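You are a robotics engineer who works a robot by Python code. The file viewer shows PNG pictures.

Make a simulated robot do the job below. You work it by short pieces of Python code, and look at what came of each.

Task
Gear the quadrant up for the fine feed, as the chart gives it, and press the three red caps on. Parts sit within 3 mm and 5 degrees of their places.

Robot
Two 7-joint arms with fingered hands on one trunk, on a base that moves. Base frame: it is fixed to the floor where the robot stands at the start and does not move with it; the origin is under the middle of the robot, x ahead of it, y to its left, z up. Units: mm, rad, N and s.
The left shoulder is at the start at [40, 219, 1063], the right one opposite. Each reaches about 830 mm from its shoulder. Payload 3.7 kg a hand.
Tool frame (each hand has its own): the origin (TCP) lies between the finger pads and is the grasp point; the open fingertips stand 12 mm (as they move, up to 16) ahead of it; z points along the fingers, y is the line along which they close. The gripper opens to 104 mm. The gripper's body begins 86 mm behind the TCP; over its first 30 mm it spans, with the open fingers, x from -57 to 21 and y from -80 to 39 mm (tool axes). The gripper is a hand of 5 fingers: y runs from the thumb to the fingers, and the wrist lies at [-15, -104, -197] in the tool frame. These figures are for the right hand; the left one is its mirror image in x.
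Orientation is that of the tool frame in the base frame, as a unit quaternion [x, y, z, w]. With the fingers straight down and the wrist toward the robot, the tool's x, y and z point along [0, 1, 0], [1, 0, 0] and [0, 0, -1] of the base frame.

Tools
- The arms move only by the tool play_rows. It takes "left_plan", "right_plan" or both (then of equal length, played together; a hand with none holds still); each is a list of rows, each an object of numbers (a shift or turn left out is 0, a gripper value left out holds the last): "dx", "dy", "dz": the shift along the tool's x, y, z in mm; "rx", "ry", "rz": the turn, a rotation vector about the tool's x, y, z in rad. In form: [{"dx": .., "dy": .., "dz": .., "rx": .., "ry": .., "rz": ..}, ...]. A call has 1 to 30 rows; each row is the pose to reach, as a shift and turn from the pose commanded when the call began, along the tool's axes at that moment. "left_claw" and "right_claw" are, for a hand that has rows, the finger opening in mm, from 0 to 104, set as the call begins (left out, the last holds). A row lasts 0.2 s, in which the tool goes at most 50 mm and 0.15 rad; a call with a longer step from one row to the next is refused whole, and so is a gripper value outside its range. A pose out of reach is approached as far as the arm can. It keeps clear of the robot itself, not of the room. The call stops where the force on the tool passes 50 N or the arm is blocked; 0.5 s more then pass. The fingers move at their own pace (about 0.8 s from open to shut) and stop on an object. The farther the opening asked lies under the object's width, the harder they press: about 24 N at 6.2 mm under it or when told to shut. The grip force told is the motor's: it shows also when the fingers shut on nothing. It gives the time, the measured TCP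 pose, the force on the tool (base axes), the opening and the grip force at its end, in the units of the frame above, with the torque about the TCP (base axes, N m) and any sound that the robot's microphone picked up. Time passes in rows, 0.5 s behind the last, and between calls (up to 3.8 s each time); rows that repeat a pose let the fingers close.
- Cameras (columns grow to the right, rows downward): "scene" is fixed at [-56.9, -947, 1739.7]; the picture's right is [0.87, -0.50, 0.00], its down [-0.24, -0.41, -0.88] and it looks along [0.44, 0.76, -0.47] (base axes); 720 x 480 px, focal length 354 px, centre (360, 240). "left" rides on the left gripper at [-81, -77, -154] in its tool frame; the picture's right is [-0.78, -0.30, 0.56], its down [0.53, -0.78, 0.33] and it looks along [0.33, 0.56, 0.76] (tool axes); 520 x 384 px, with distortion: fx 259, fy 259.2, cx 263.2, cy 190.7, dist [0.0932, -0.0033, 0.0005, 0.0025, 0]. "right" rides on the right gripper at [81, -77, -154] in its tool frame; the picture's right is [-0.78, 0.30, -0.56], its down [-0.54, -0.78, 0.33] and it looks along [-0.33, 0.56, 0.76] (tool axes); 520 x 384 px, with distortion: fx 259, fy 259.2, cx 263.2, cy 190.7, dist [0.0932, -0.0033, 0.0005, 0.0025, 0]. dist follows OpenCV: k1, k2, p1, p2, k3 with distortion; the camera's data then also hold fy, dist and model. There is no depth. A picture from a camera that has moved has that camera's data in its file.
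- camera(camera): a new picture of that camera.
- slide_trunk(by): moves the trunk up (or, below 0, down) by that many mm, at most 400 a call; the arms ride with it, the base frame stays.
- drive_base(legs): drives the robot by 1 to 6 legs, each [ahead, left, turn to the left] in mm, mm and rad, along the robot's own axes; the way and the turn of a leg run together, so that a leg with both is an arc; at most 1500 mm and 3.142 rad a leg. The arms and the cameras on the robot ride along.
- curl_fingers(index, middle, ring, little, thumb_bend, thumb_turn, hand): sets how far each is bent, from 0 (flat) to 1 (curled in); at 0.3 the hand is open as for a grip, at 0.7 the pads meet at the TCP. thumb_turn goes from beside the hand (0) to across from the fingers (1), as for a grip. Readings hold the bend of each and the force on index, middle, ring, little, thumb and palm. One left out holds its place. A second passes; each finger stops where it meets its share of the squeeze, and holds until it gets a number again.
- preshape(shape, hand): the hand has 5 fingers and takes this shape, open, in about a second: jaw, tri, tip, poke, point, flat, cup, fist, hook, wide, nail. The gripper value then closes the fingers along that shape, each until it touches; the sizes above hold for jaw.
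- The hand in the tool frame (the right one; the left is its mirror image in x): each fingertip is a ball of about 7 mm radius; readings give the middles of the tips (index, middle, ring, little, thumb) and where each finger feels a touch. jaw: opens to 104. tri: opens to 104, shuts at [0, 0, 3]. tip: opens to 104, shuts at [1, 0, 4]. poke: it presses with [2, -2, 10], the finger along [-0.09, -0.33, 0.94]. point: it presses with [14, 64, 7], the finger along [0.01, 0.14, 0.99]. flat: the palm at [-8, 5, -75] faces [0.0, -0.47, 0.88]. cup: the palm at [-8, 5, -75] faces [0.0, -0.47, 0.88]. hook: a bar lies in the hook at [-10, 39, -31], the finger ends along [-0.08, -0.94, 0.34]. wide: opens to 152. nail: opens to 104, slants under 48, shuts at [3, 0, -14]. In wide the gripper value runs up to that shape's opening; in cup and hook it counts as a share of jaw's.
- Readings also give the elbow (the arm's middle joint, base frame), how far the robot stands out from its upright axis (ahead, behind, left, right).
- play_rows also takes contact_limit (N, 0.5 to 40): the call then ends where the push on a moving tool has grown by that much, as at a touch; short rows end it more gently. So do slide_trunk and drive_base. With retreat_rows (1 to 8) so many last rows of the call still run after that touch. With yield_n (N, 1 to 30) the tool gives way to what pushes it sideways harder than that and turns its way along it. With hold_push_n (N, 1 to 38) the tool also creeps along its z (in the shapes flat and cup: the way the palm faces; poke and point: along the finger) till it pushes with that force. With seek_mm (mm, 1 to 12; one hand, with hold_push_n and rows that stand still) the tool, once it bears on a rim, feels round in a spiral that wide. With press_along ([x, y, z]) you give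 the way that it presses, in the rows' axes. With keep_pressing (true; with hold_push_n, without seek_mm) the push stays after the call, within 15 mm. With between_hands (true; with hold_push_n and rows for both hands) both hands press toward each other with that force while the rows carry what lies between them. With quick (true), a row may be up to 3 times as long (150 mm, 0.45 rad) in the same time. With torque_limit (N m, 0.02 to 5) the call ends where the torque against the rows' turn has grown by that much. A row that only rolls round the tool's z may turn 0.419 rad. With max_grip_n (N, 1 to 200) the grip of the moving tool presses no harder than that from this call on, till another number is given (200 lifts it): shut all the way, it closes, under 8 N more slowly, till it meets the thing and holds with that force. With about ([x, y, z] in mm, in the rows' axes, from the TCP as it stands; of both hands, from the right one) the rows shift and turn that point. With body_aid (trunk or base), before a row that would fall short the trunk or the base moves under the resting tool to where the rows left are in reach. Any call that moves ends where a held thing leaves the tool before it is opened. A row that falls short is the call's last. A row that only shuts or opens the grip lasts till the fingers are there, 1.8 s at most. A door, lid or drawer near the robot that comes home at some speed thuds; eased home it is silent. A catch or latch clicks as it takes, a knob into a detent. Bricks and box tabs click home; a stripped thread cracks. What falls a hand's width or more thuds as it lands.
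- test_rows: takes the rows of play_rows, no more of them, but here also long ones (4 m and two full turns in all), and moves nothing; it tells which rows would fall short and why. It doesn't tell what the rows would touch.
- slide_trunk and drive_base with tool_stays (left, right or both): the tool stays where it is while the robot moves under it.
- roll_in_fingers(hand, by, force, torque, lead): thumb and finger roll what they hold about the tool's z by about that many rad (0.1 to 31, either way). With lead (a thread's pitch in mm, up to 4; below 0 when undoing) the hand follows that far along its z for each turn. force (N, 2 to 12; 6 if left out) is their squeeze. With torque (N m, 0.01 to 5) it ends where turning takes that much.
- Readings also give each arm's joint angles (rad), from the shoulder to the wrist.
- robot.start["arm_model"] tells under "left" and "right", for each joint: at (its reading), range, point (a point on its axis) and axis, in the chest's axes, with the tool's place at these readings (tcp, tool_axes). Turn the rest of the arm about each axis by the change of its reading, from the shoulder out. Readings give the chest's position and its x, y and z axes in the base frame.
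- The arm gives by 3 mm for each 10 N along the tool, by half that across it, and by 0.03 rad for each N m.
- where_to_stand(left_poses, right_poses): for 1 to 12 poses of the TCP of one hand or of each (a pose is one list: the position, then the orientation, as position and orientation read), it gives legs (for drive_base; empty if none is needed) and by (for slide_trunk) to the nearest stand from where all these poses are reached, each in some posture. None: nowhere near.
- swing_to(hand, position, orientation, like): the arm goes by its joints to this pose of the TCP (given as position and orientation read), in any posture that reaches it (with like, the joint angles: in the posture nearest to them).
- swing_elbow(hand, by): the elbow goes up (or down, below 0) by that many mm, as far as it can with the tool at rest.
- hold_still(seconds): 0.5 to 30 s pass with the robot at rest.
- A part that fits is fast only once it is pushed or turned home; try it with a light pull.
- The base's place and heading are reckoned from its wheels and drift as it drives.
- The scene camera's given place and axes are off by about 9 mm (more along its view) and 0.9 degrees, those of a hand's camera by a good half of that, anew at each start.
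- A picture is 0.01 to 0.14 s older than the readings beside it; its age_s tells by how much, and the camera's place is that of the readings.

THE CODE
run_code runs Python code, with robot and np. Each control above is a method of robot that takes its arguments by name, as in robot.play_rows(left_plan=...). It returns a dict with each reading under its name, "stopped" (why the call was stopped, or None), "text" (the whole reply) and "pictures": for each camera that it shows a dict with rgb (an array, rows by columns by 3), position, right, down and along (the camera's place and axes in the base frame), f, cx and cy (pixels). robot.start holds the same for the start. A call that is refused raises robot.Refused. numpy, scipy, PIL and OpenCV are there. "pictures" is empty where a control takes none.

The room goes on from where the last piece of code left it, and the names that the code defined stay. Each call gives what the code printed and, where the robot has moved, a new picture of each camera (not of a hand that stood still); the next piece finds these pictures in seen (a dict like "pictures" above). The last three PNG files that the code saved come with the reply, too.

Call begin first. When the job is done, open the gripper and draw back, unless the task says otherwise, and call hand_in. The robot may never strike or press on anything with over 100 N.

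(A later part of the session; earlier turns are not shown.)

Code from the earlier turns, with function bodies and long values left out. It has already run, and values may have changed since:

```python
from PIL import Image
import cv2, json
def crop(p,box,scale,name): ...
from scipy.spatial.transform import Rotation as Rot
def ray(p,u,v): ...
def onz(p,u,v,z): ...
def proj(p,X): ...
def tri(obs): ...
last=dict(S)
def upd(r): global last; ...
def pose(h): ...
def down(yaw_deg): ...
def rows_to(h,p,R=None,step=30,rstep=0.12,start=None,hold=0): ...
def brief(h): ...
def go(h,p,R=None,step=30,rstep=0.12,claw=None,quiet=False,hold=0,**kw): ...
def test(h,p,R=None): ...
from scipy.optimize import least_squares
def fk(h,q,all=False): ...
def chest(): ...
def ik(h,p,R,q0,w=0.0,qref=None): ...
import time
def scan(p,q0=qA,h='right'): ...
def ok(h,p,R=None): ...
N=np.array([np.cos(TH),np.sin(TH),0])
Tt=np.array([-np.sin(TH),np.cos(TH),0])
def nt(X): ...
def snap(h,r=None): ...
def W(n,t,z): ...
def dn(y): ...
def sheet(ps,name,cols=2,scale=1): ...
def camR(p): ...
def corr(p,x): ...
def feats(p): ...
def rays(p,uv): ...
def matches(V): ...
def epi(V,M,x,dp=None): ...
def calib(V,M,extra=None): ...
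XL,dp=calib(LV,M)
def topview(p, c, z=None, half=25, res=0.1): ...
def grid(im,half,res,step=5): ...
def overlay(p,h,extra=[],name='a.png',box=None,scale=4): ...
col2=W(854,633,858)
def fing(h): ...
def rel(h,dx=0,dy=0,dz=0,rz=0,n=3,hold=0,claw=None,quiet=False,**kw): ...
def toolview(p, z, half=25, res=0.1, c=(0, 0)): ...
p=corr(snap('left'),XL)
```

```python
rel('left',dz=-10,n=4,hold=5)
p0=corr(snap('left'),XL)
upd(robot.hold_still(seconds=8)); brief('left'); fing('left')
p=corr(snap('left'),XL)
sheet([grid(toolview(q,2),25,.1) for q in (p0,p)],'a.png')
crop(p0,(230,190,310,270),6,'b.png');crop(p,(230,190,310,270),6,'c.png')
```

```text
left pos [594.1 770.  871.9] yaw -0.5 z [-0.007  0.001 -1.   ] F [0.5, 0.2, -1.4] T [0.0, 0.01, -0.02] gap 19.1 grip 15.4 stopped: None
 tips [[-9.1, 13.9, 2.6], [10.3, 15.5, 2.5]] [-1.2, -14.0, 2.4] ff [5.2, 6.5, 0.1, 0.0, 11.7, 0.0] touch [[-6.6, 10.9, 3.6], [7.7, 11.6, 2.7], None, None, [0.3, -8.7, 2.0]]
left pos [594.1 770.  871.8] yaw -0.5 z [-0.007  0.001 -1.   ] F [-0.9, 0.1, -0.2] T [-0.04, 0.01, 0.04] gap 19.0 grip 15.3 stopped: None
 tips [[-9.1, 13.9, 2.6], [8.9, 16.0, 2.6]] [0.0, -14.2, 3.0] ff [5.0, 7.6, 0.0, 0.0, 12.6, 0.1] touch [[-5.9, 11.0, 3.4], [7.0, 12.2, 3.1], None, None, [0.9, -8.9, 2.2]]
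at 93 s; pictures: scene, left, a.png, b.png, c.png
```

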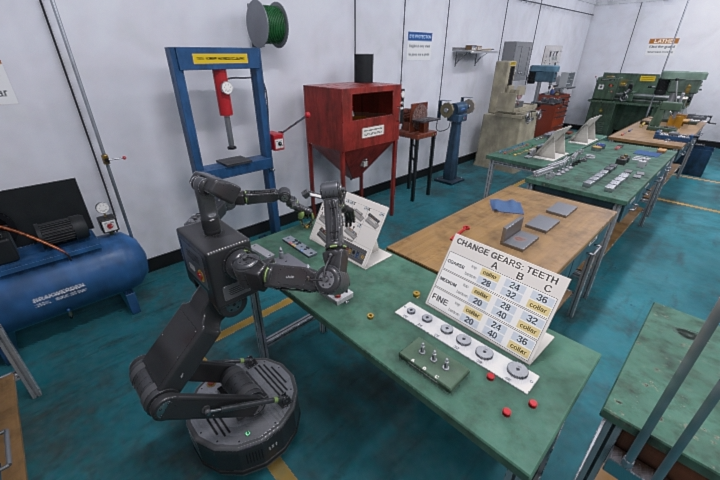

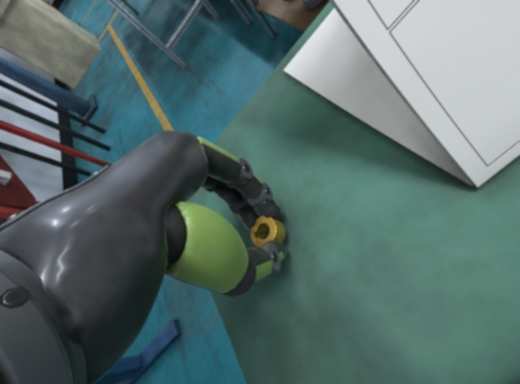

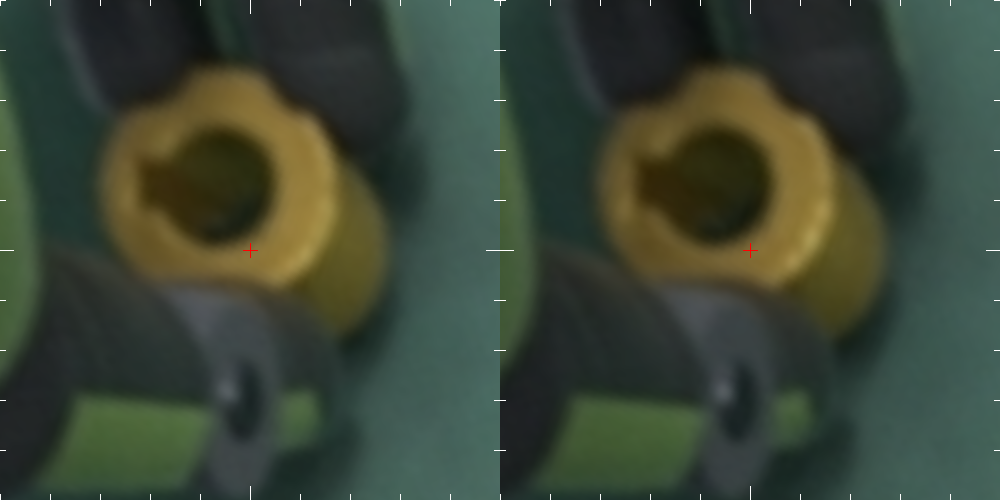

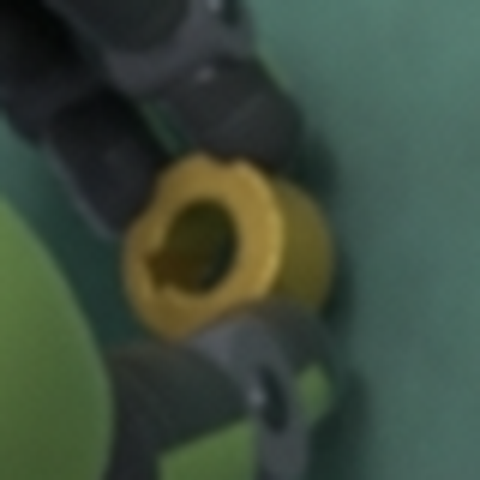

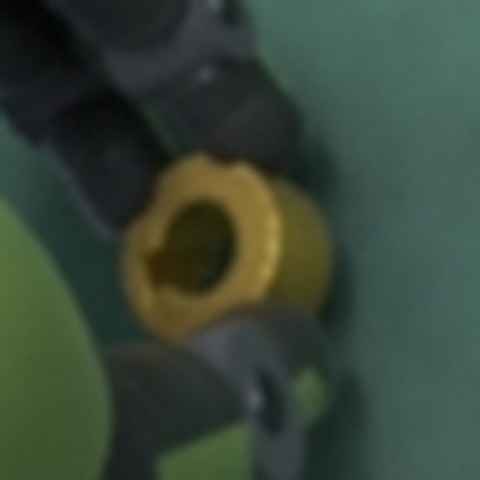

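```python
go('left',W(740,600,990),dn(-15),step=20)
if ok('left',W(560,520,1000),dn(-15)): go('left',W(560,520,1000),dn(-15),step=20)
fing('left')
print(nt(np.array(last['chest position'])))
r=upd(robot.drive_base(legs=[[-50,-630,0]]))
brief('left');fing('left');brief('right');print(nt(np.array(last['chest position'])),last['robot x, y, heading'])
```

```text
left pos [565.9 768.2 989.1] yaw -0.4 z [ 0.004 -0.001 -1.   ] F [0.3, 0.5, -0.6] T [0.01, -0.02, 0.01] gap 18.4 grip 13.3 stopped: None
left pos [ 408.6  644.2 1001.4] yaw -0.4 z [ 0.006 -0.003 -1.   ] F [0.6, -0.9, 0.0] T [-0.02, -0.02, 0.0] gap 19.2 grip 15.2 stopped: None
 tips [[-8.0, 13.8, 4.3], [9.0, 15.8, 2.0]] [0.6, -14.7, 1.9] ff [4.6, 6.8, 0.1, 0.0, 10.1, 0.0] touch [[-5.2, 9.4, 4.1], [7.1, 12.4, 2.1], None, None, [0.7, -9.8, 1.8]]
[ 142.7  331.1 1063.5]
left pos [ 519.9    2.1 1001.9] yaw -1.0 z [ 0.001 -0.004 -1.   ] F [-0.5, 0.8, -0.5] T [-0.02, 0.01, 0.0] gap 18.3 grip 13.1 stopped: None
 tips [[-8.0, 13.8, 4.3], [8.4, 16.4, 2.5]] [-1.8, -15.0, 1.6] ff [5.1, 7.7, 0.1, 0.0, 10.4, 0.0] touch [[-5.3, 11.1, 4.3], [6.1, 11.3, 2.9], None, None, [-0.1, -9.3, 1.3]]
right pos [ 603.1 -484.1 1130.9] yaw 43.7 z [ 0.  0. -1.] F [-0.1, -0.1, 0.8] T [-0.01, 0.0, 0.02] gap 103.8 grip 0.2 stopped: None
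[  87.5 -314.7 1063.4] [160.0, -283.4, 0.236]
at 101 s; pictures: scene, right, left
```

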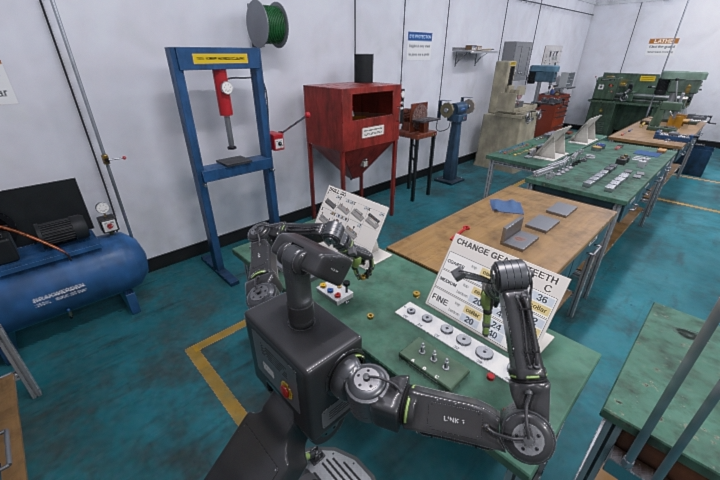

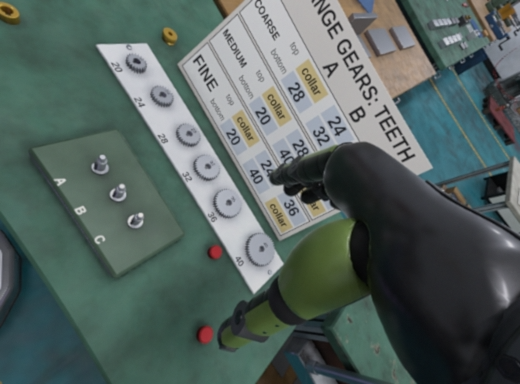

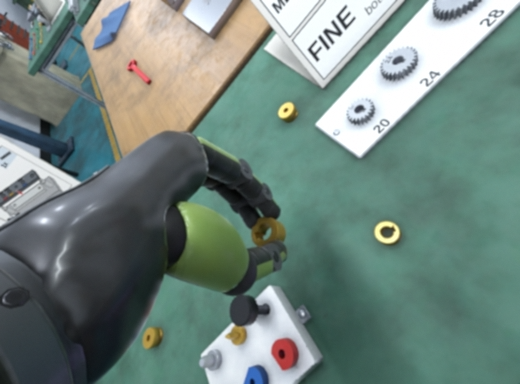

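```python
p=corr(snap('left'),XL)
print('col1',nt(onz(p,387,232,862)))
if ok('left',W(480,-290,880),dn(-30)):
    go('left',W(480,-290,950),dn(-30),step=20)
    go('left',W(480,-290,872),dn(-30),step=15)
    r=go('left',W(480,-290,858),dn(-30),step=1.2,contact_limit=2.0);fing('left')
```

```text
col1 [ 491.3 -188.7  862. ]
left pos [ 539.7 -159.7  949.1] yaw -15.1 z [ 0.002  0.004 -1.   ] F [0.6, -0.8, -0.4] T [0.0, -0.02, 0.0] gap 18.0 grip 11.9 stopped: None
left pos [ 537.1 -159.3  874.4] yaw -15.5 z [-0.001  0.002 -1.   ] F [-0.3, 0.1, -0.5] T [-0.01, 0.0, 0.06] gap 18.3 grip 9.7 stopped: None
left pos [ 538.5 -160.1  863.5] yaw -15.5 z [-0.001  0.002 -1.   ] F [-0.5, -0.3, 0.7] T [-0.02, -0.04, 0.01] gap 17.7 grip 10.9 stopped: stopped in row 11 (left hand): the force on the tool changed by as much as was asked; the commanded pose now lies on the row's line, as far along as the tool got
 tips [[-9.3, 13.8, 4.4], [9.0, 16.6, 3.2]] [-1.3, -15.0, 2.0] ff [4.5, 6.0, 0.0, 0.1, 8.9, 0.2] touch [[-5.8, 9.8, 3.8], [6.8, 11.9, 3.6], None, None, [0.6, -8.6, 1.9]]
at 108 s; pictures: scene, left
```

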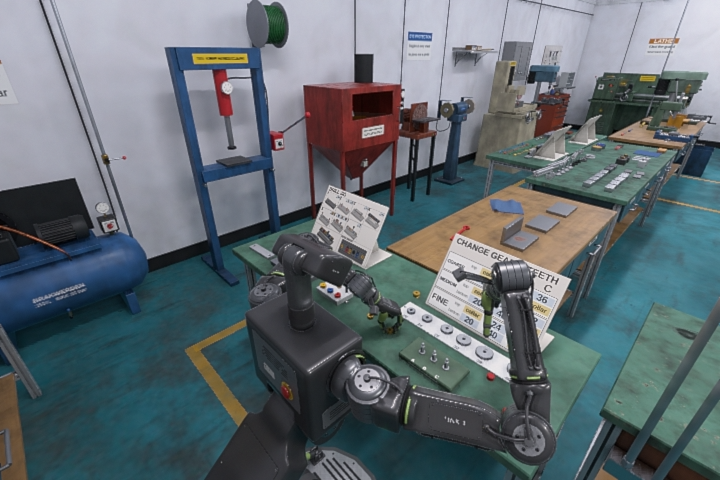

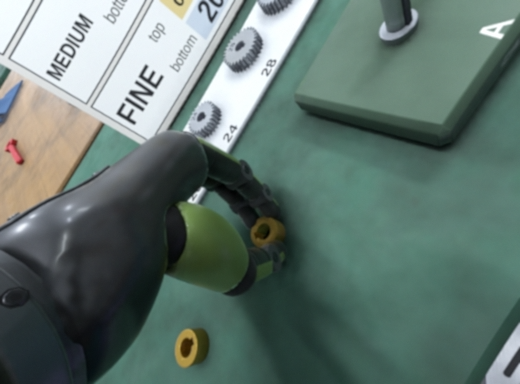

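```python
rel('left',n=4,claw=40)
rel('left',dz=-50,n=4)
LV2=[]
for v in [(480,-330,950,0),(470,-360,950,20)]:
    if ok('left',W(*v[:3]),dn(v[3])):
        go('left',W(*v[:3]),dn(v[3])); LV2.append(snap('left'))
crop(LV2[-1],(320,80,520,330),5,'a.png')
crop(LV2[0],(320,0,520,250),5,'b.png')
```

```text
left pos [ 538.5 -160.   863.3] yaw -15.5 z [-0.001  0.002 -1.   ] F [-0.5, 0.2, 0.4] T [-0.03, 0.04, 0.0] gap 40.4 grip 0.1 stopped: None
 tips [[-9.3, 27.2, 3.7], [9.0, 27.0, 3.8]] [0.3, -27.9, 2.4] ff [0.1, 0.0, 0.1, 0.0, 0.1, 0.1] touch None
left pos [ 538.5 -160.6  911.3] yaw -15.7 z [-0.005 -0.004 -1.   ] F [-0.5, -0.4, 0.6] T [0.0, -0.02, -0.02] gap 40.6 grip 0.0 stopped: None
 tips [[-9.3, 27.2, 3.7], [9.0, 27.0, 3.8]] [0.3, -27.9, 2.4] ff [0.0, 0.1, 0.0, 0.0, 0.0, 0.0] touch None
left pos [ 546.  -198.   951.2] yaw 14.9 z [ 0.004  0.005 -1.   ] F [0.1, 0.2, -0.1] T [-0.02, 0.0, 0.02] gap 40.6 grip 0.0 stopped: None
left pos [ 545.5 -230.2  949.8] yaw 34.2 z [ 0.  0. -1.] F [-0.4, -1.2, 0.0] T [-0.03, 0.01, 0.01] gap 40.6 grip 0.0 stopped: None
at 114 s; pictures: scene, left, a.png, b.png
```

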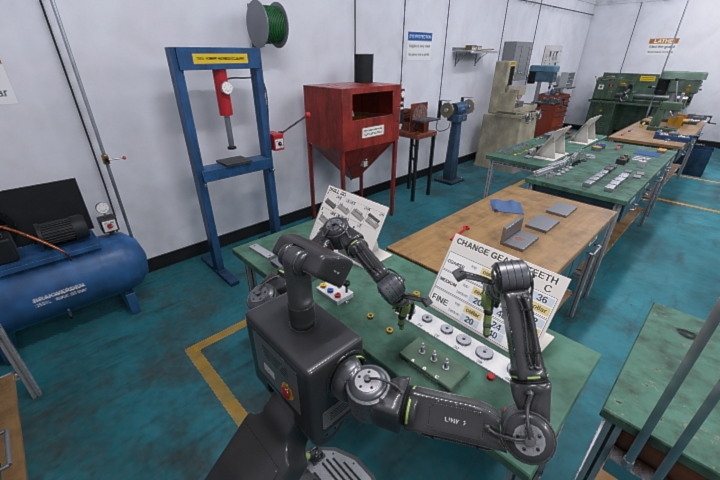

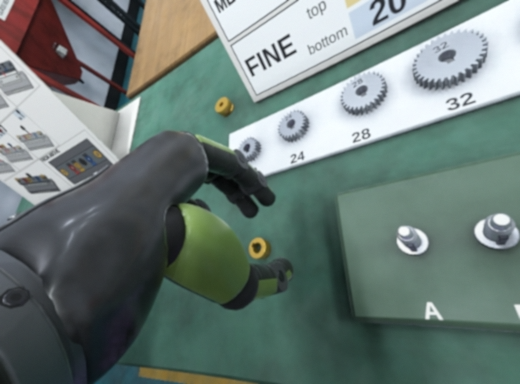

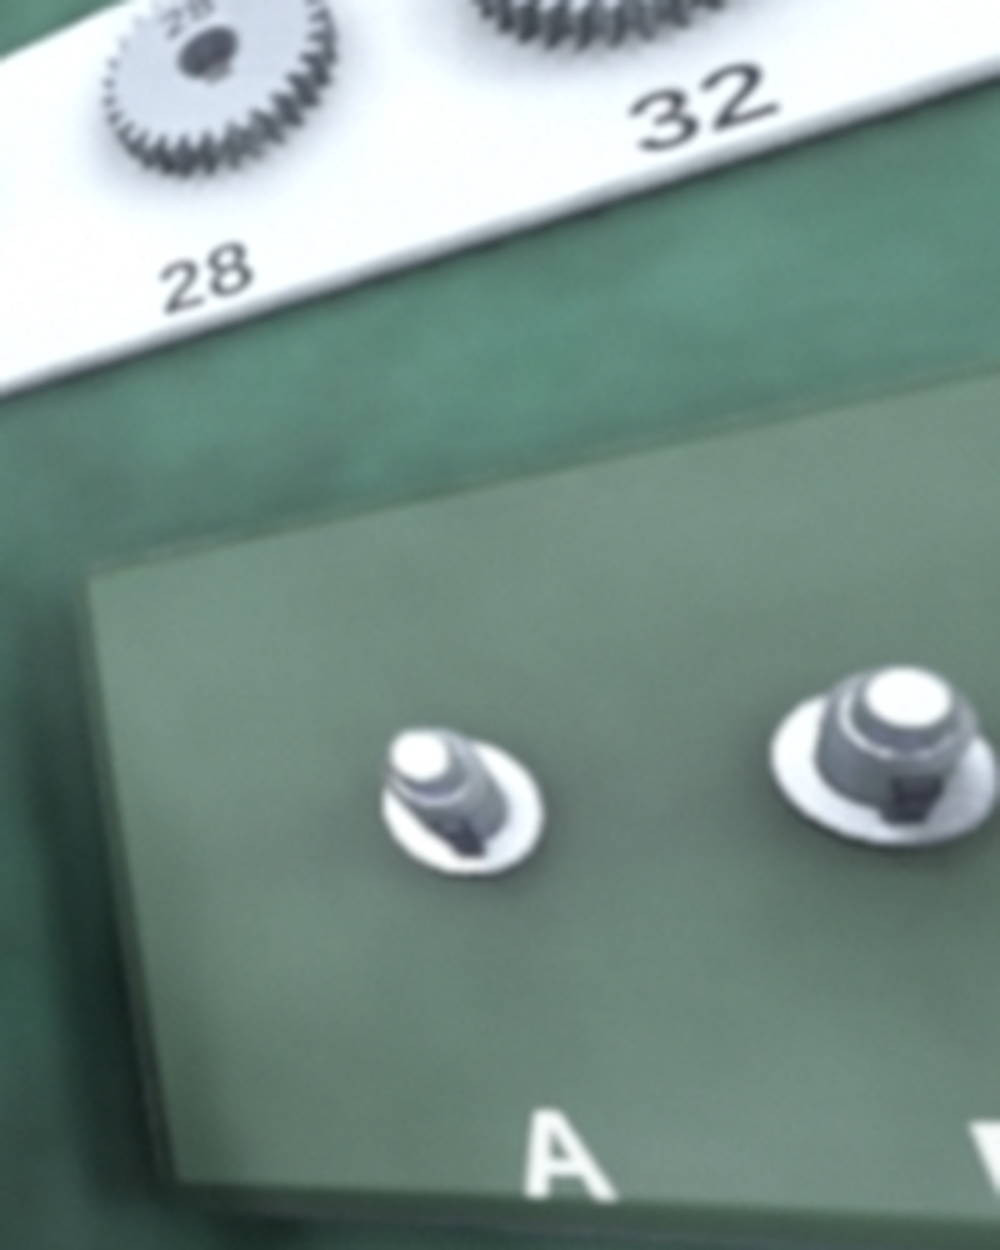

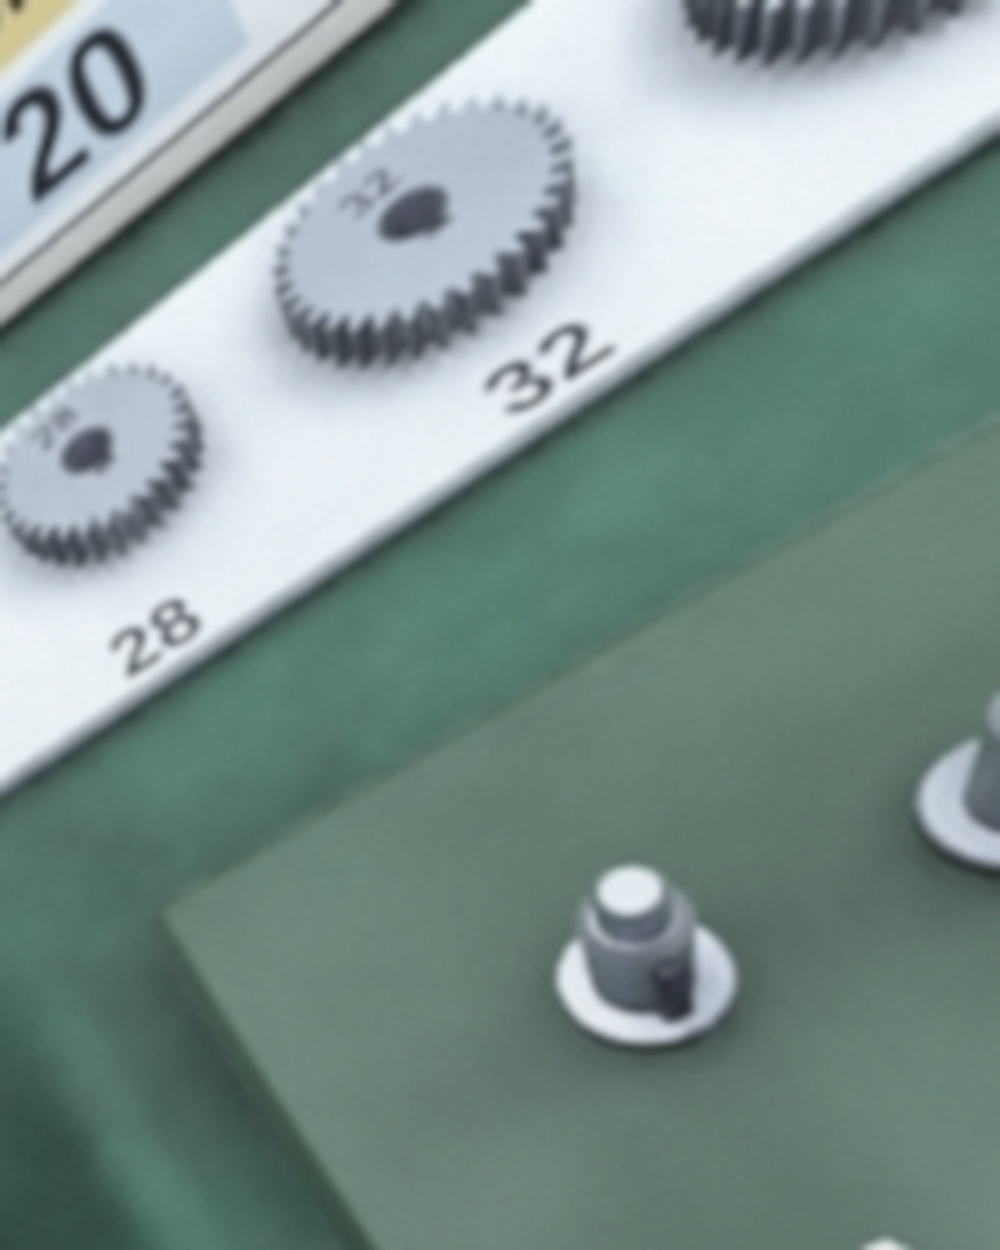

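```python
if ok('left',W(450,-40,1040),dn(0)): go('left',W(450,-40,1040),dn(0))
upd(robot.preshape(shape='tri',hand='right'))
rel('right',n=2,claw=45,quiet=True)
RV=[]
def tilt(R,ax,deg): return R*Rot.from_rotvec(np.radians(deg)*np.array(ax,float))
def visit(p,R,h='right',lst=None):
    if ok(h,p,R):
        go(h,p,R); q=snap(h); q['tips']=np.array(last[h+'_fingertips']); q['q']=last[h+'_joint angles']
        if lst is not None: lst.append(q)
        print('   ',last[h+'_joint angles'],nt(np.array(last[h+'_elbow'])))
        return q
for v in [(480,-620,1050,20),(470,-590,960,0),(420,-560,960,-35),(540,-570,960,40),(570,-490,960,80),(540,-400,960,120)]:
    visit(W(*v[:3]),dn(v[3]),lst=RV)
sheet(RV,'a.png',3,1)
```

```text
left pos [ 443.7   75.6 1040.3] yaw 15.0 z [ 0.002 -0.001 -1.   ] F [0.5, -0.3, 0.2] T [0.03, -0.02, -0.01] gap 40.6 grip 0.1 stopped: None
right pos [ 620.3 -478.6 1049.1] yaw 35.0 z [-0.004  0.    -1.   ] F [-0.4, 0.6, 0.3] T [0.05, 0.01, 0.01] gap 44.0 grip 0.1 stopped: None
    [1.536, 1.288, -0.829, 2.054, 1.642, -1.609, 0.41] [ 221.1 -835.1 1070.6]
right pos [ 604.6 -450.8  960.9] yaw 14.1 z [ 0.007 -0.001 -1.   ] F [0.2, 0.1, 0.3] T [-0.02, 0.0, 0.01] gap 44.0 grip 0.0 stopped: None
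    [1.379, 1.3, -0.946, 2.363, 1.288, -1.573, 0.99] [ 219.6 -836.9 1055.8]
right pos [ 549.6 -436.2  960.6] yaw -20.4 z [ 0.  0. -1.] F [0.7, -0.2, 0.4] T [0.02, -0.03, 0.01] gap 44.0 grip 0.1 stopped: None
    [1.824, 1.037, -1.356, 2.51, 1.398, -2.009, 1.934] [ 290.4 -800.1 1108.8]
right pos [ 663.9 -416.4  958.5] yaw 54.7 z [ 0.001  0.004 -1.   ] F [-0.6, 0.5, 0.7] T [-0.02, -0.01, -0.02] gap 44.0 grip 0.1 stopped: None
    [1.646, 1.21, -1.33, 1.948, 1.682, -1.201, 0.047] [ 247.1 -824.2 1073.7]
right pos [ 675.4 -329.1  960.2] yaw 94.6 z [-0.006 -0.008 -1.   ] F [0.9, 0.4, -0.4] T [-0.03, 0.02, 0.04] gap 44.0 grip 0.0 stopped: None
    [1.616, 0.852, -1.312, 1.576, 2.0, -1.356, -0.661] [ 342.8 -761.8 1075.9]
right pos [ 623.9 -251.8  959.1] yaw 134.7 z [ 0.004  0.002 -1.   ] F [-0.1, -1.1, 0.8] T [-0.02, 0.01, -0.02] gap 44.0 grip 0.1 stopped: None
    [1.581, 0.529, -1.267, 1.4, 2.133, -1.623, -1.133] [ 404.2 -681.5 1072.7]
at 131 s; pictures: scene, right, left, a.png
```

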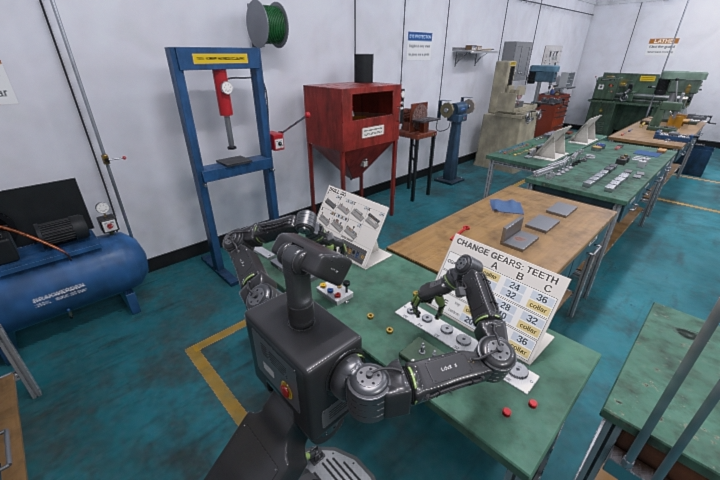

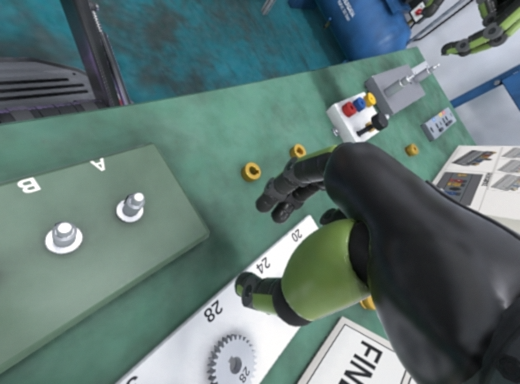

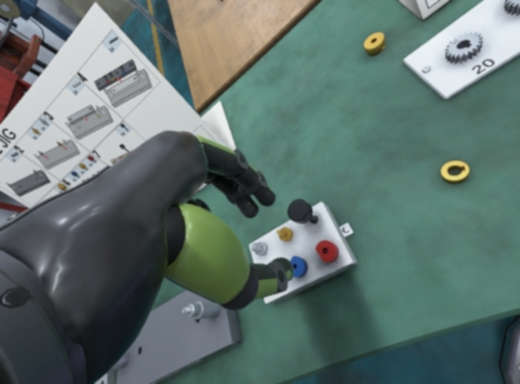

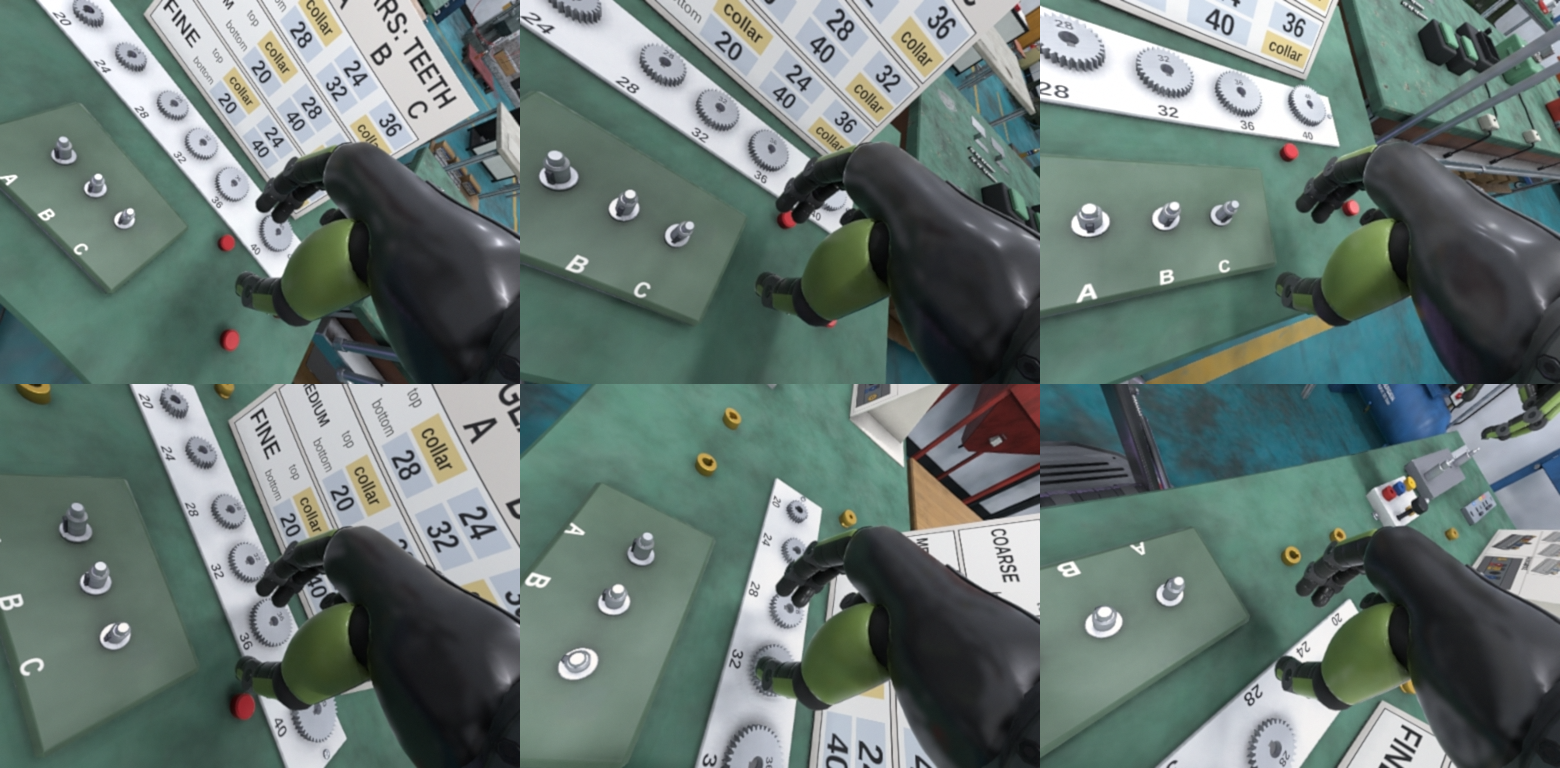

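```python
def wt(R,ax,deg): return Rot.from_rotvec(np.radians(deg)*np.array(ax,float))*R
visit(W(540,-540,980),dn(60))
visit(W(520,-560,960),wt(dn(30),Tt,-25),lst=RV)
visit(W(500,-520,960),wt(dn(20),N,25),lst=RV)
visit(W(520,-600,960),wt(dn(20),N,-20),lst=RV)
visit(W(620,-430,950),dn(10),lst=RV)
visit(W(620,-740,950),dn(15),lst=RV)
visit(W(520,-770,960),dn(30),lst=RV)
sheet(RV[6:],'a.png',3,1)
```

```text
right pos [ 659.7 -387.9  980.6] yaw 74.6 z [-0.002  0.002 -1.   ] F [0.1, 0.8, 0.1] T [-0.02, -0.01, -0.01] gap 44.0 grip 0.1 stopped: None
    [1.658, 1.091, -1.295, 1.81, 1.899, -1.286, -0.314] [ 279.6 -810.1 1077.6]
right pos [ 643.4 -409.8  960. ] yaw 47.1 z [ 0.413  0.108 -0.904] F [-0.3, -0.5, 0.0] T [-0.03, 0.02, 0.01] gap 44.0 grip 0.1 stopped: None
    [1.517, 1.457, -1.326, 2.409, 1.025, -0.866, 0.56] [ 174.2 -848.9 1063.7]
right pos [ 616.9 -377.8  959.9] yaw 32.8 z [-0.11   0.408 -0.906] F [-0.1, 0.5, 0.4] T [0.02, -0.03, -0.02] gap 44.0 grip 0.0 stopped: None
    [1.51, 1.388, -1.285, 2.203, 1.639, -0.883, 0.62] [ 197.  -840.9 1059.2]
right pos [ 653.4 -448.9  961.2] yaw 33.3 z [ 0.084 -0.334 -0.939] F [-0.1, 0.1, 0.2] T [-0.02, 0.0, 0.01] gap 44.0 grip 0.1 stopped: None
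    [1.758, 1.134, -1.408, 2.166, 1.265, -1.553, 0.536] [ 267.1 -812.9 1088.6]
right pos [ 707.  -260.8  947.6] yaw 24.7 z [-0.002  0.001 -1.   ] F [0.3, -0.2, 0.1] T [0.02, -0.04, -0.03] gap 44.0 grip 0.1 stopped: None
    [1.653, 0.661, -1.403, 1.81, 1.157, -1.391, 0.969] [ 381.3 -715.6 1085.4]
right pos [ 786.8 -559.1  951.9] yaw 29.5 z [-0.002  0.001 -1.   ] F [0.8, 0.0, 0.3] T [0.02, 0.01, 0.03] gap 44.0 grip 0.0 stopped: None
    [1.548, 1.222, -1.265, 1.484, 1.55, -1.206, -0.021] [ 245.9 -828.2 1071.3]
right pos [ 698.3 -613.3  958.8] yaw 45.0 z [ 0.004  0.    -1.   ] F [0.8, -0.9, 0.0] T [0.03, 0.03, 0.02] gap 44.0 grip 0.0 stopped: None
    [1.489, 1.508, -1.187, 1.644, 1.841, -1.272, -0.408] [ 159.6 -849.9 1069.2]
at 146 s; pictures: scene, right, a.png
```

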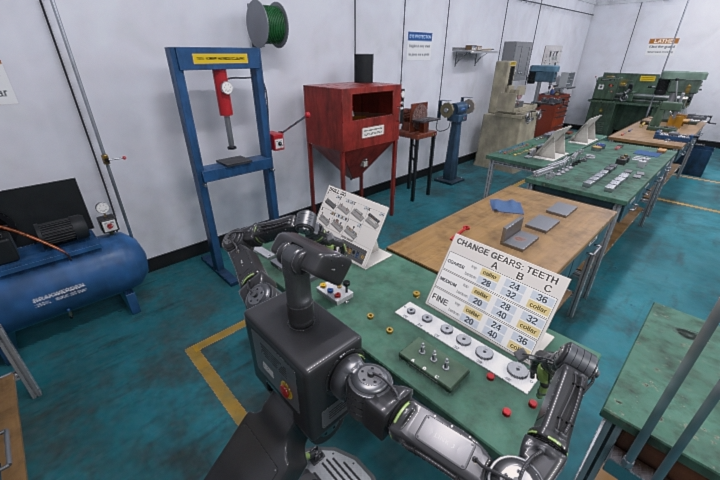

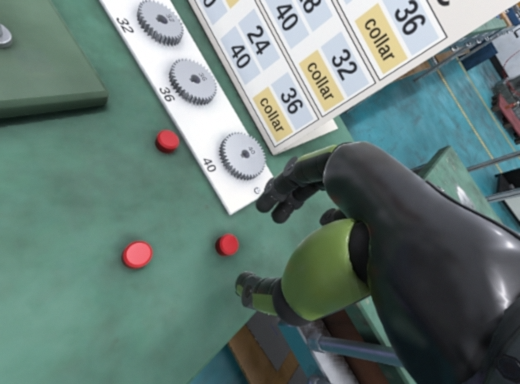

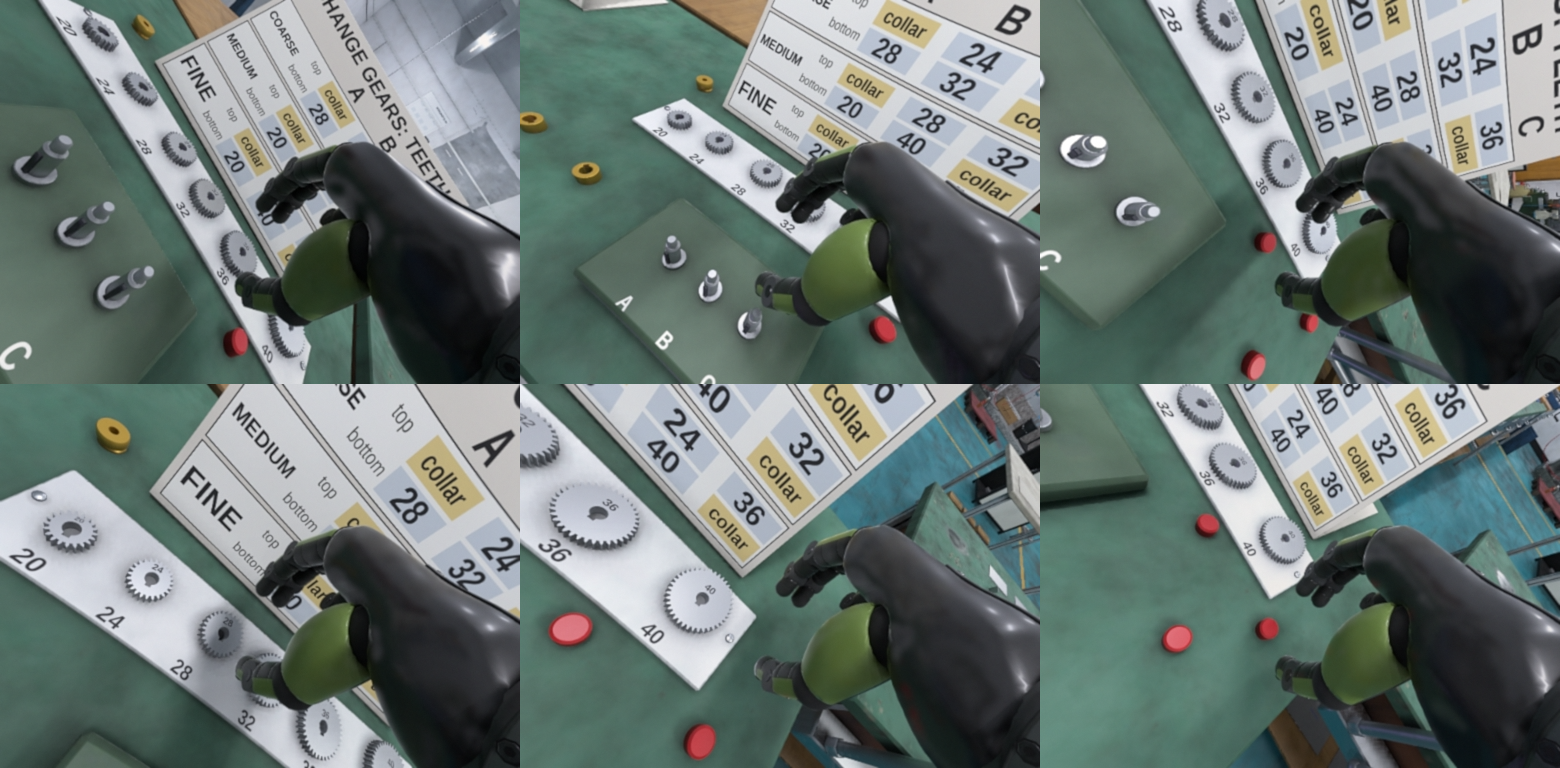

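```python
relp=np.array([p['tcp'][1].inv().apply(p['position']-p['tcp'][0]) for p in RV]); print(relp.round(1),relp.mean(0),relp.std(0))
Rs=Rot.from_matrix([p['tcp'][1].inv().as_matrix()@camR(p) for p in RV]); Rm=Rs.mean(); print((Rm.inv()*Rs).as_rotvec().std(0),Rm.as_matrix().T.round(4))
t0=time.time()
M=matches(RV); print([(i,j,len(a)) for i,j,a,b in M])
XR,dp=calib(RV,M); print(dp.round(4),time.time()-t0)
```

```text
[[  81.9  -77.2 -155. ]
 [  79.5  -76.7 -154. ]
 [  82.4  -77.2 -156.2]
 [  81.1  -76.1 -154.3]
 [  81.5  -77.3 -153.6]
 [  81.6  -76.5 -155.6]
 [  80.6  -77.1 -155. ]
 [  81.8  -77.6 -154.3]
 [  82.7  -76.5 -153.9]
 [  82.9  -76.1 -156.3]
 [  83.7  -75.9 -153.6]
 [  81.2  -77.3 -156.9]] [  81.74866133  -76.79616535 -154.89437488] [1.04594824 0.52268127 1.07894399]
[0.00146442 0.00181838 0.00125745] [[-0.7759  0.2963 -0.5569]
 [-0.5352 -0.7766  0.3325]
 [-0.3339  0.556   0.7611]]
[(0, 1, 321), (0, 2, 182), (0, 3, 349), (0, 4, 92), (0, 5, 56), (0, 6, 206), (0, 7, 299), (0, 8, 256), (0, 9, 139), (0, 10, 192), (0, 11, 223), (1, 2, 263), (1, 3, 202), (1, 4, 77), (1, 5, 50), (1, 6, 92), (1, 7, 138), (1, 8, 345), (1, 9, 84), (1, 10, 141), (1, 11, 196), (2, 3, 56), (2, 4, 60), (2, 5, 39), (2, 6, 33), (2, 7, 63), (2, 8, 142), (2, 9, 27), (2, 10, 79), (2, 11, 83), (3, 4, 122), (3, 5, 79), (3, 6, 166), (3, 7, 419), (3, 8, 173), (3, 9, 235), (3, 10, 92), (3, 11, 161), (4, 5, 57), (4, 6, 29), (4, 7, 92), (4, 8, 35), (4, 9, 30), (4, 10, 21), (4, 11, 16), (5, 6, 38), (5, 7, 40), (5, 8, 20), (5, 9, 25), (5, 10, 24), (5, 11, 16), (6, 7, 307), (6, 8, 125), (6, 9, 123), (6, 10, 61), (6, 11, 99), (7, 8, 101), (7, 9, 210), (7, 10, 75), (7, 11, 83), (8, 9, 82), (8, 10, 153), (8, 11, 192), (9, 10, 78), (9, 11, 74), (10, 11, 191)]
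n 4002 med 0.1283944022367809 x [-9.2400e-02 -4.3260e-01  2.5937e+00 -2.2000e-03 -5.2000e-03 -3.4000e-03] sd [0.5084 0.3762 0.6773 0.0012 0.0011 0.0013]
[[ 7.4580e-01 -5.2200e-02  9.5500e-01  1.9000e-03 -1.2000e-03  4.0000e-04]
 [-6.0640e-01 -5.5040e-01 -5.2400e-01 -1.3000e-03  0.0000e+00 -5.0000e-04]
 [-3.6580e-01 -2.4430e-01  1.0364e+00 -1.4000e-03 -1.0000e-04  5.0000e-04]
 [-3.3500e-02 -8.2580e-01 -1.9750e-01  2.0000e-04  4.0000e-03  6.0000e-04]
 [ 4.2450e-01 -5.2670e-01 -4.5420e-01  1.1000e-03 -1.0000e-04 -5.0000e-04]
 [ 9.9420e-01 -2.2020e-01 -6.2810e-01 -9.0000e-04 -2.6000e-03 -3.0000e-04]
 [-1.3270e-01  8.8670e-01  3.6200e-02  3.8000e-03 -3.5000e-03  2.6000e-03]
 [-2.4400e-01  5.1700e-02 -6.9180e-01 -1.5000e-03  1.6000e-03  1.0000e-03]
 [ 3.4600e-02  4.3420e-01 -3.7900e-02 -1.0000e-04 -2.4000e-03 -1.2000e-03]
 [-1.7700e-01  2.6760e-01  3.5000e-02 -8.0000e-04  9.0000e-04 -2.0000e-04]
 [ 5.4560e-01  5.9450e-01  2.0190e-01 -3.0000e-04  1.7000e-03 -9.0000e-04]
 [-1.1865e+00  1.7800e-01  3.0940e-01 -9.0000e-04  1.4000e-03 -1.6000e-03]] 37.513452768325806
at 146 s; pictures: none, as the robot has not moved
```

```python
RC=[corr(corr(p,XR),d) for p,d in zip(RV,dp)]
# camera mount in tool frame
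cp=np.array([p['tcp'][1].inv().apply(p['position']-p['tcp'][0]) for p in RC]); CM_t=cp.mean(0)
CM_R=Rot.from_matrix([p['tcp'][1].inv().as_matrix()@camR(p) for p in RC]).mean()
print(CM_t,cp.std(0))
obs={'A':[(0,63.5,143),(1,34,159),(2,48,210),(3,77,125),(4,125,154),(5,137,199),(6,64.5,141),(7,153,239)],
     'B':[(0,97.5,178),(1,108.5,194.5),(2,133,206),(3,100,182.5),(4,96.5,205),(5,65,227),(6,109.5,206),(7,192.5,274),(8,60,143)],
     'C':[(0,129,212.5),(1,168.5,226),(2,194,205),(3,123,243.5),(4,56,274),(6,148,271),(8,113.5,211.5)]}
ST={}
for k,o in obs.items():
    X,e=tri([(RC[i],u,v) for i,u,v in o]); ST[k]=X; print(k,nt(X),e)
sheet([grid(topview(RC[i],ST[k],half=15,res=.1),15,.1) for k in 'ABC' for i in (1,2,3,4,6)],'a.png',5)
```

```text
[  81.18473314  -75.04379356 -153.01050288] [0.83775547 0.69785087 0.90106083]
A [ 465.9 -443.7  910.6] [2.0, 1.5, 1.1, 0.2, 0.5, 0.6, 1.5, 1.6]
B [ 465.5 -488.2  912.7] [1.4, 0.8, 1.1, 0.1, 0.1, 1.2, 1.6, 0.3, 1.0]
C [ 465.  -532.9  912.3] [1.2, 0.3, 1.1, 0.5, 0.5, 1.1, 0.6]
at 146 s; pictures: a.png
```

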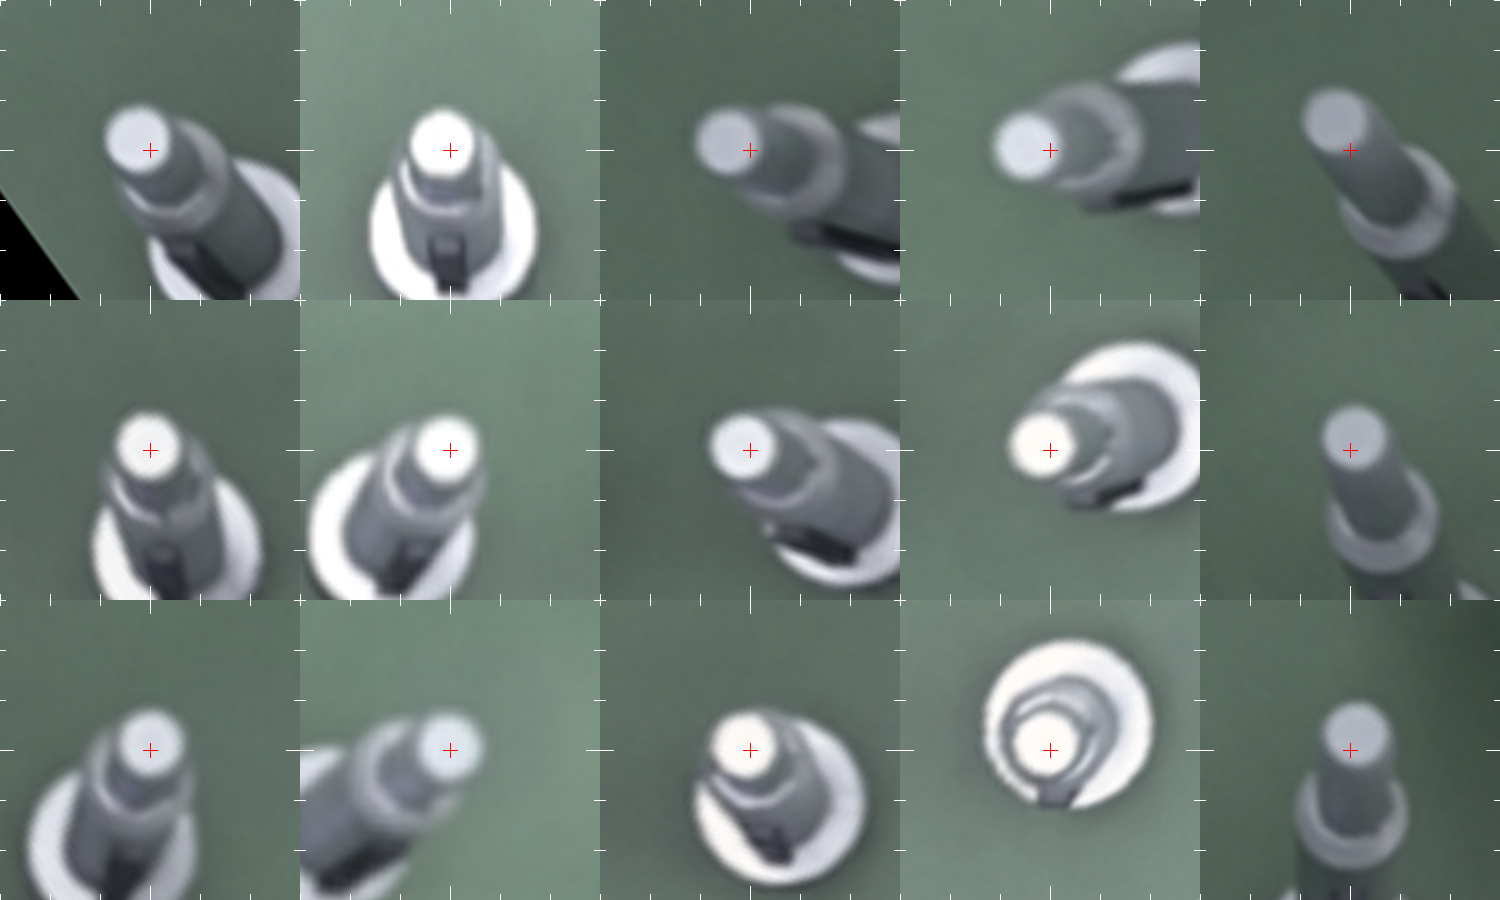

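```python
from scipy.ndimage import map_coordinates, gaussian_filter
def edgefit(im,res,r0,c0=(0,0),sign=1,span=1.5,chan=None,angs=None,fixr=False):
    # circle fit to edge in a rectified view; coordinates (right, up) in mm; sign=1: brighter inside
    g=im.astype(float).mean(2) if chan is None else chan(im.astype(float))
    g=gaussian_filter(g,0.15/res); n=g.shape[0]; c=np.array(c0,float); r=r0
    A=np.radians(np.arange(0,360,6) if angs is None else np.array(angs))
    for it in range(4):
        s=np.arange(-span,span,0.05); pts=[]
        for a in A:
            xs=c[0]+(r+s)*np.cos(a); ys=c[1]+(r+s)*np.sin(a)
            v=map_coordinates(g,[n/2-.5-ys/res,n/2-.5+xs/res],order=1,mode='nearest'); d=-sign*np.gradient(v)
            k=np.argmax(d); pts.append((xs[k],ys[k]))
        pts=np.array(pts)
        f=lambda z:np.hypot(pts[:,0]-z[0],pts[:,1]-z[1])-(r0 if fixr else z[2])
        z=least_squares(f,[*c,r],loss='cauchy',f_scale=0.15).x; c=z[:2]; r=r0 if fixr else z[2]; span=max(0.8,span*0.8)
    return c,r,np.median(abs(f(z)))
def refine(X,o,r0,views=None,**kw):
    views=views or RC
    for it in range(2):
        ob=[];rr=[]
        for i in o:
            c,r,e=edgefit(topview(views[i],X,half=r0+8,res=.1),.1,r0,**kw)
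            Y=X-c[0]*Tt+c[1]*N; ob.append((views[i],*proj(views[i],Y)[0])); rr.append(r)
        A=np.zeros((3,3));b=np.zeros(3)
        X,e=tri(ob)
    return X,e,np.round(rr,2)
for k in 'ABC':
    X0=ST[k].copy(); X0[2]=913.3
    X,e,rr=refine(X0,[i for i,u,v in obs[k]],3.2); ST[k]=X; print(k,X,nt(X),e,rr)
def sideview(p,c,z0=860,z1=920,half=12,res=.1):
    d=c-p['position']; d[2]=0; d/=np.linalg.norm(d); s=np.array([d[1],-d[0],0])
    a=np.arange(-half,half,res)+res/2; zz=np.arange(z1,z0,-res)-res/2; U,Z=np.meshgrid(a,zz)
    X=np.array([c[0],c[1],0])+U.ravel()[:,None]*s+Z.ravel()[:,None]*np.array([0,0,1])
    uv=proj(p,X).astype(np.float32)
    im=cv2.remap(p['rgb'],uv[:,0].reshape(U.shape),uv[:,1].reshape(U.shape),cv2.INTER_CUBIC)
    for z in range(int(z0),int(z1),5):
        y=int((z1-z)/res)-1; im[y,:12]=255; im[y,-12:]=255
        if z%10==0: cv2.putText(im,str(z),(14,y+4),0,0.4,(255,255,0),1)
    return im
sheet([sideview(RC[i],ST[k],855,925) for k in 'ABC' for i in (6,7)],'a.png',6)
```

```text
A [ 562.7 -311.4  913.5] [ 466.  -443.2  913.5] [0.1, 0.3, 0.4, 0.0, 0.4, 0.6, 1.0, 0.2] [3.12 3.09 3.12 3.03 3.08 3.09 3.06 3.07]
B [ 573.6 -354.9  913.5] [ 465.6 -488.   913.5] [0.2, 0.2, 0.4, 0.2, 0.5, 0.5, 1.0, 0.2, 0.2] [3.15 3.08 3.09 3.09 3.07 3.15 3.03 3.1  3.09]
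C [ 584.6 -398.3  913.3] [ 465.3 -532.8  913.3] [0.1, 0.1, 0.5, 0.4, 0.4, 0.8, 0.1] [3.08 3.07 3.04 3.08 3.09 3.04 3.06]
at 146 s; pictures: a.png
```

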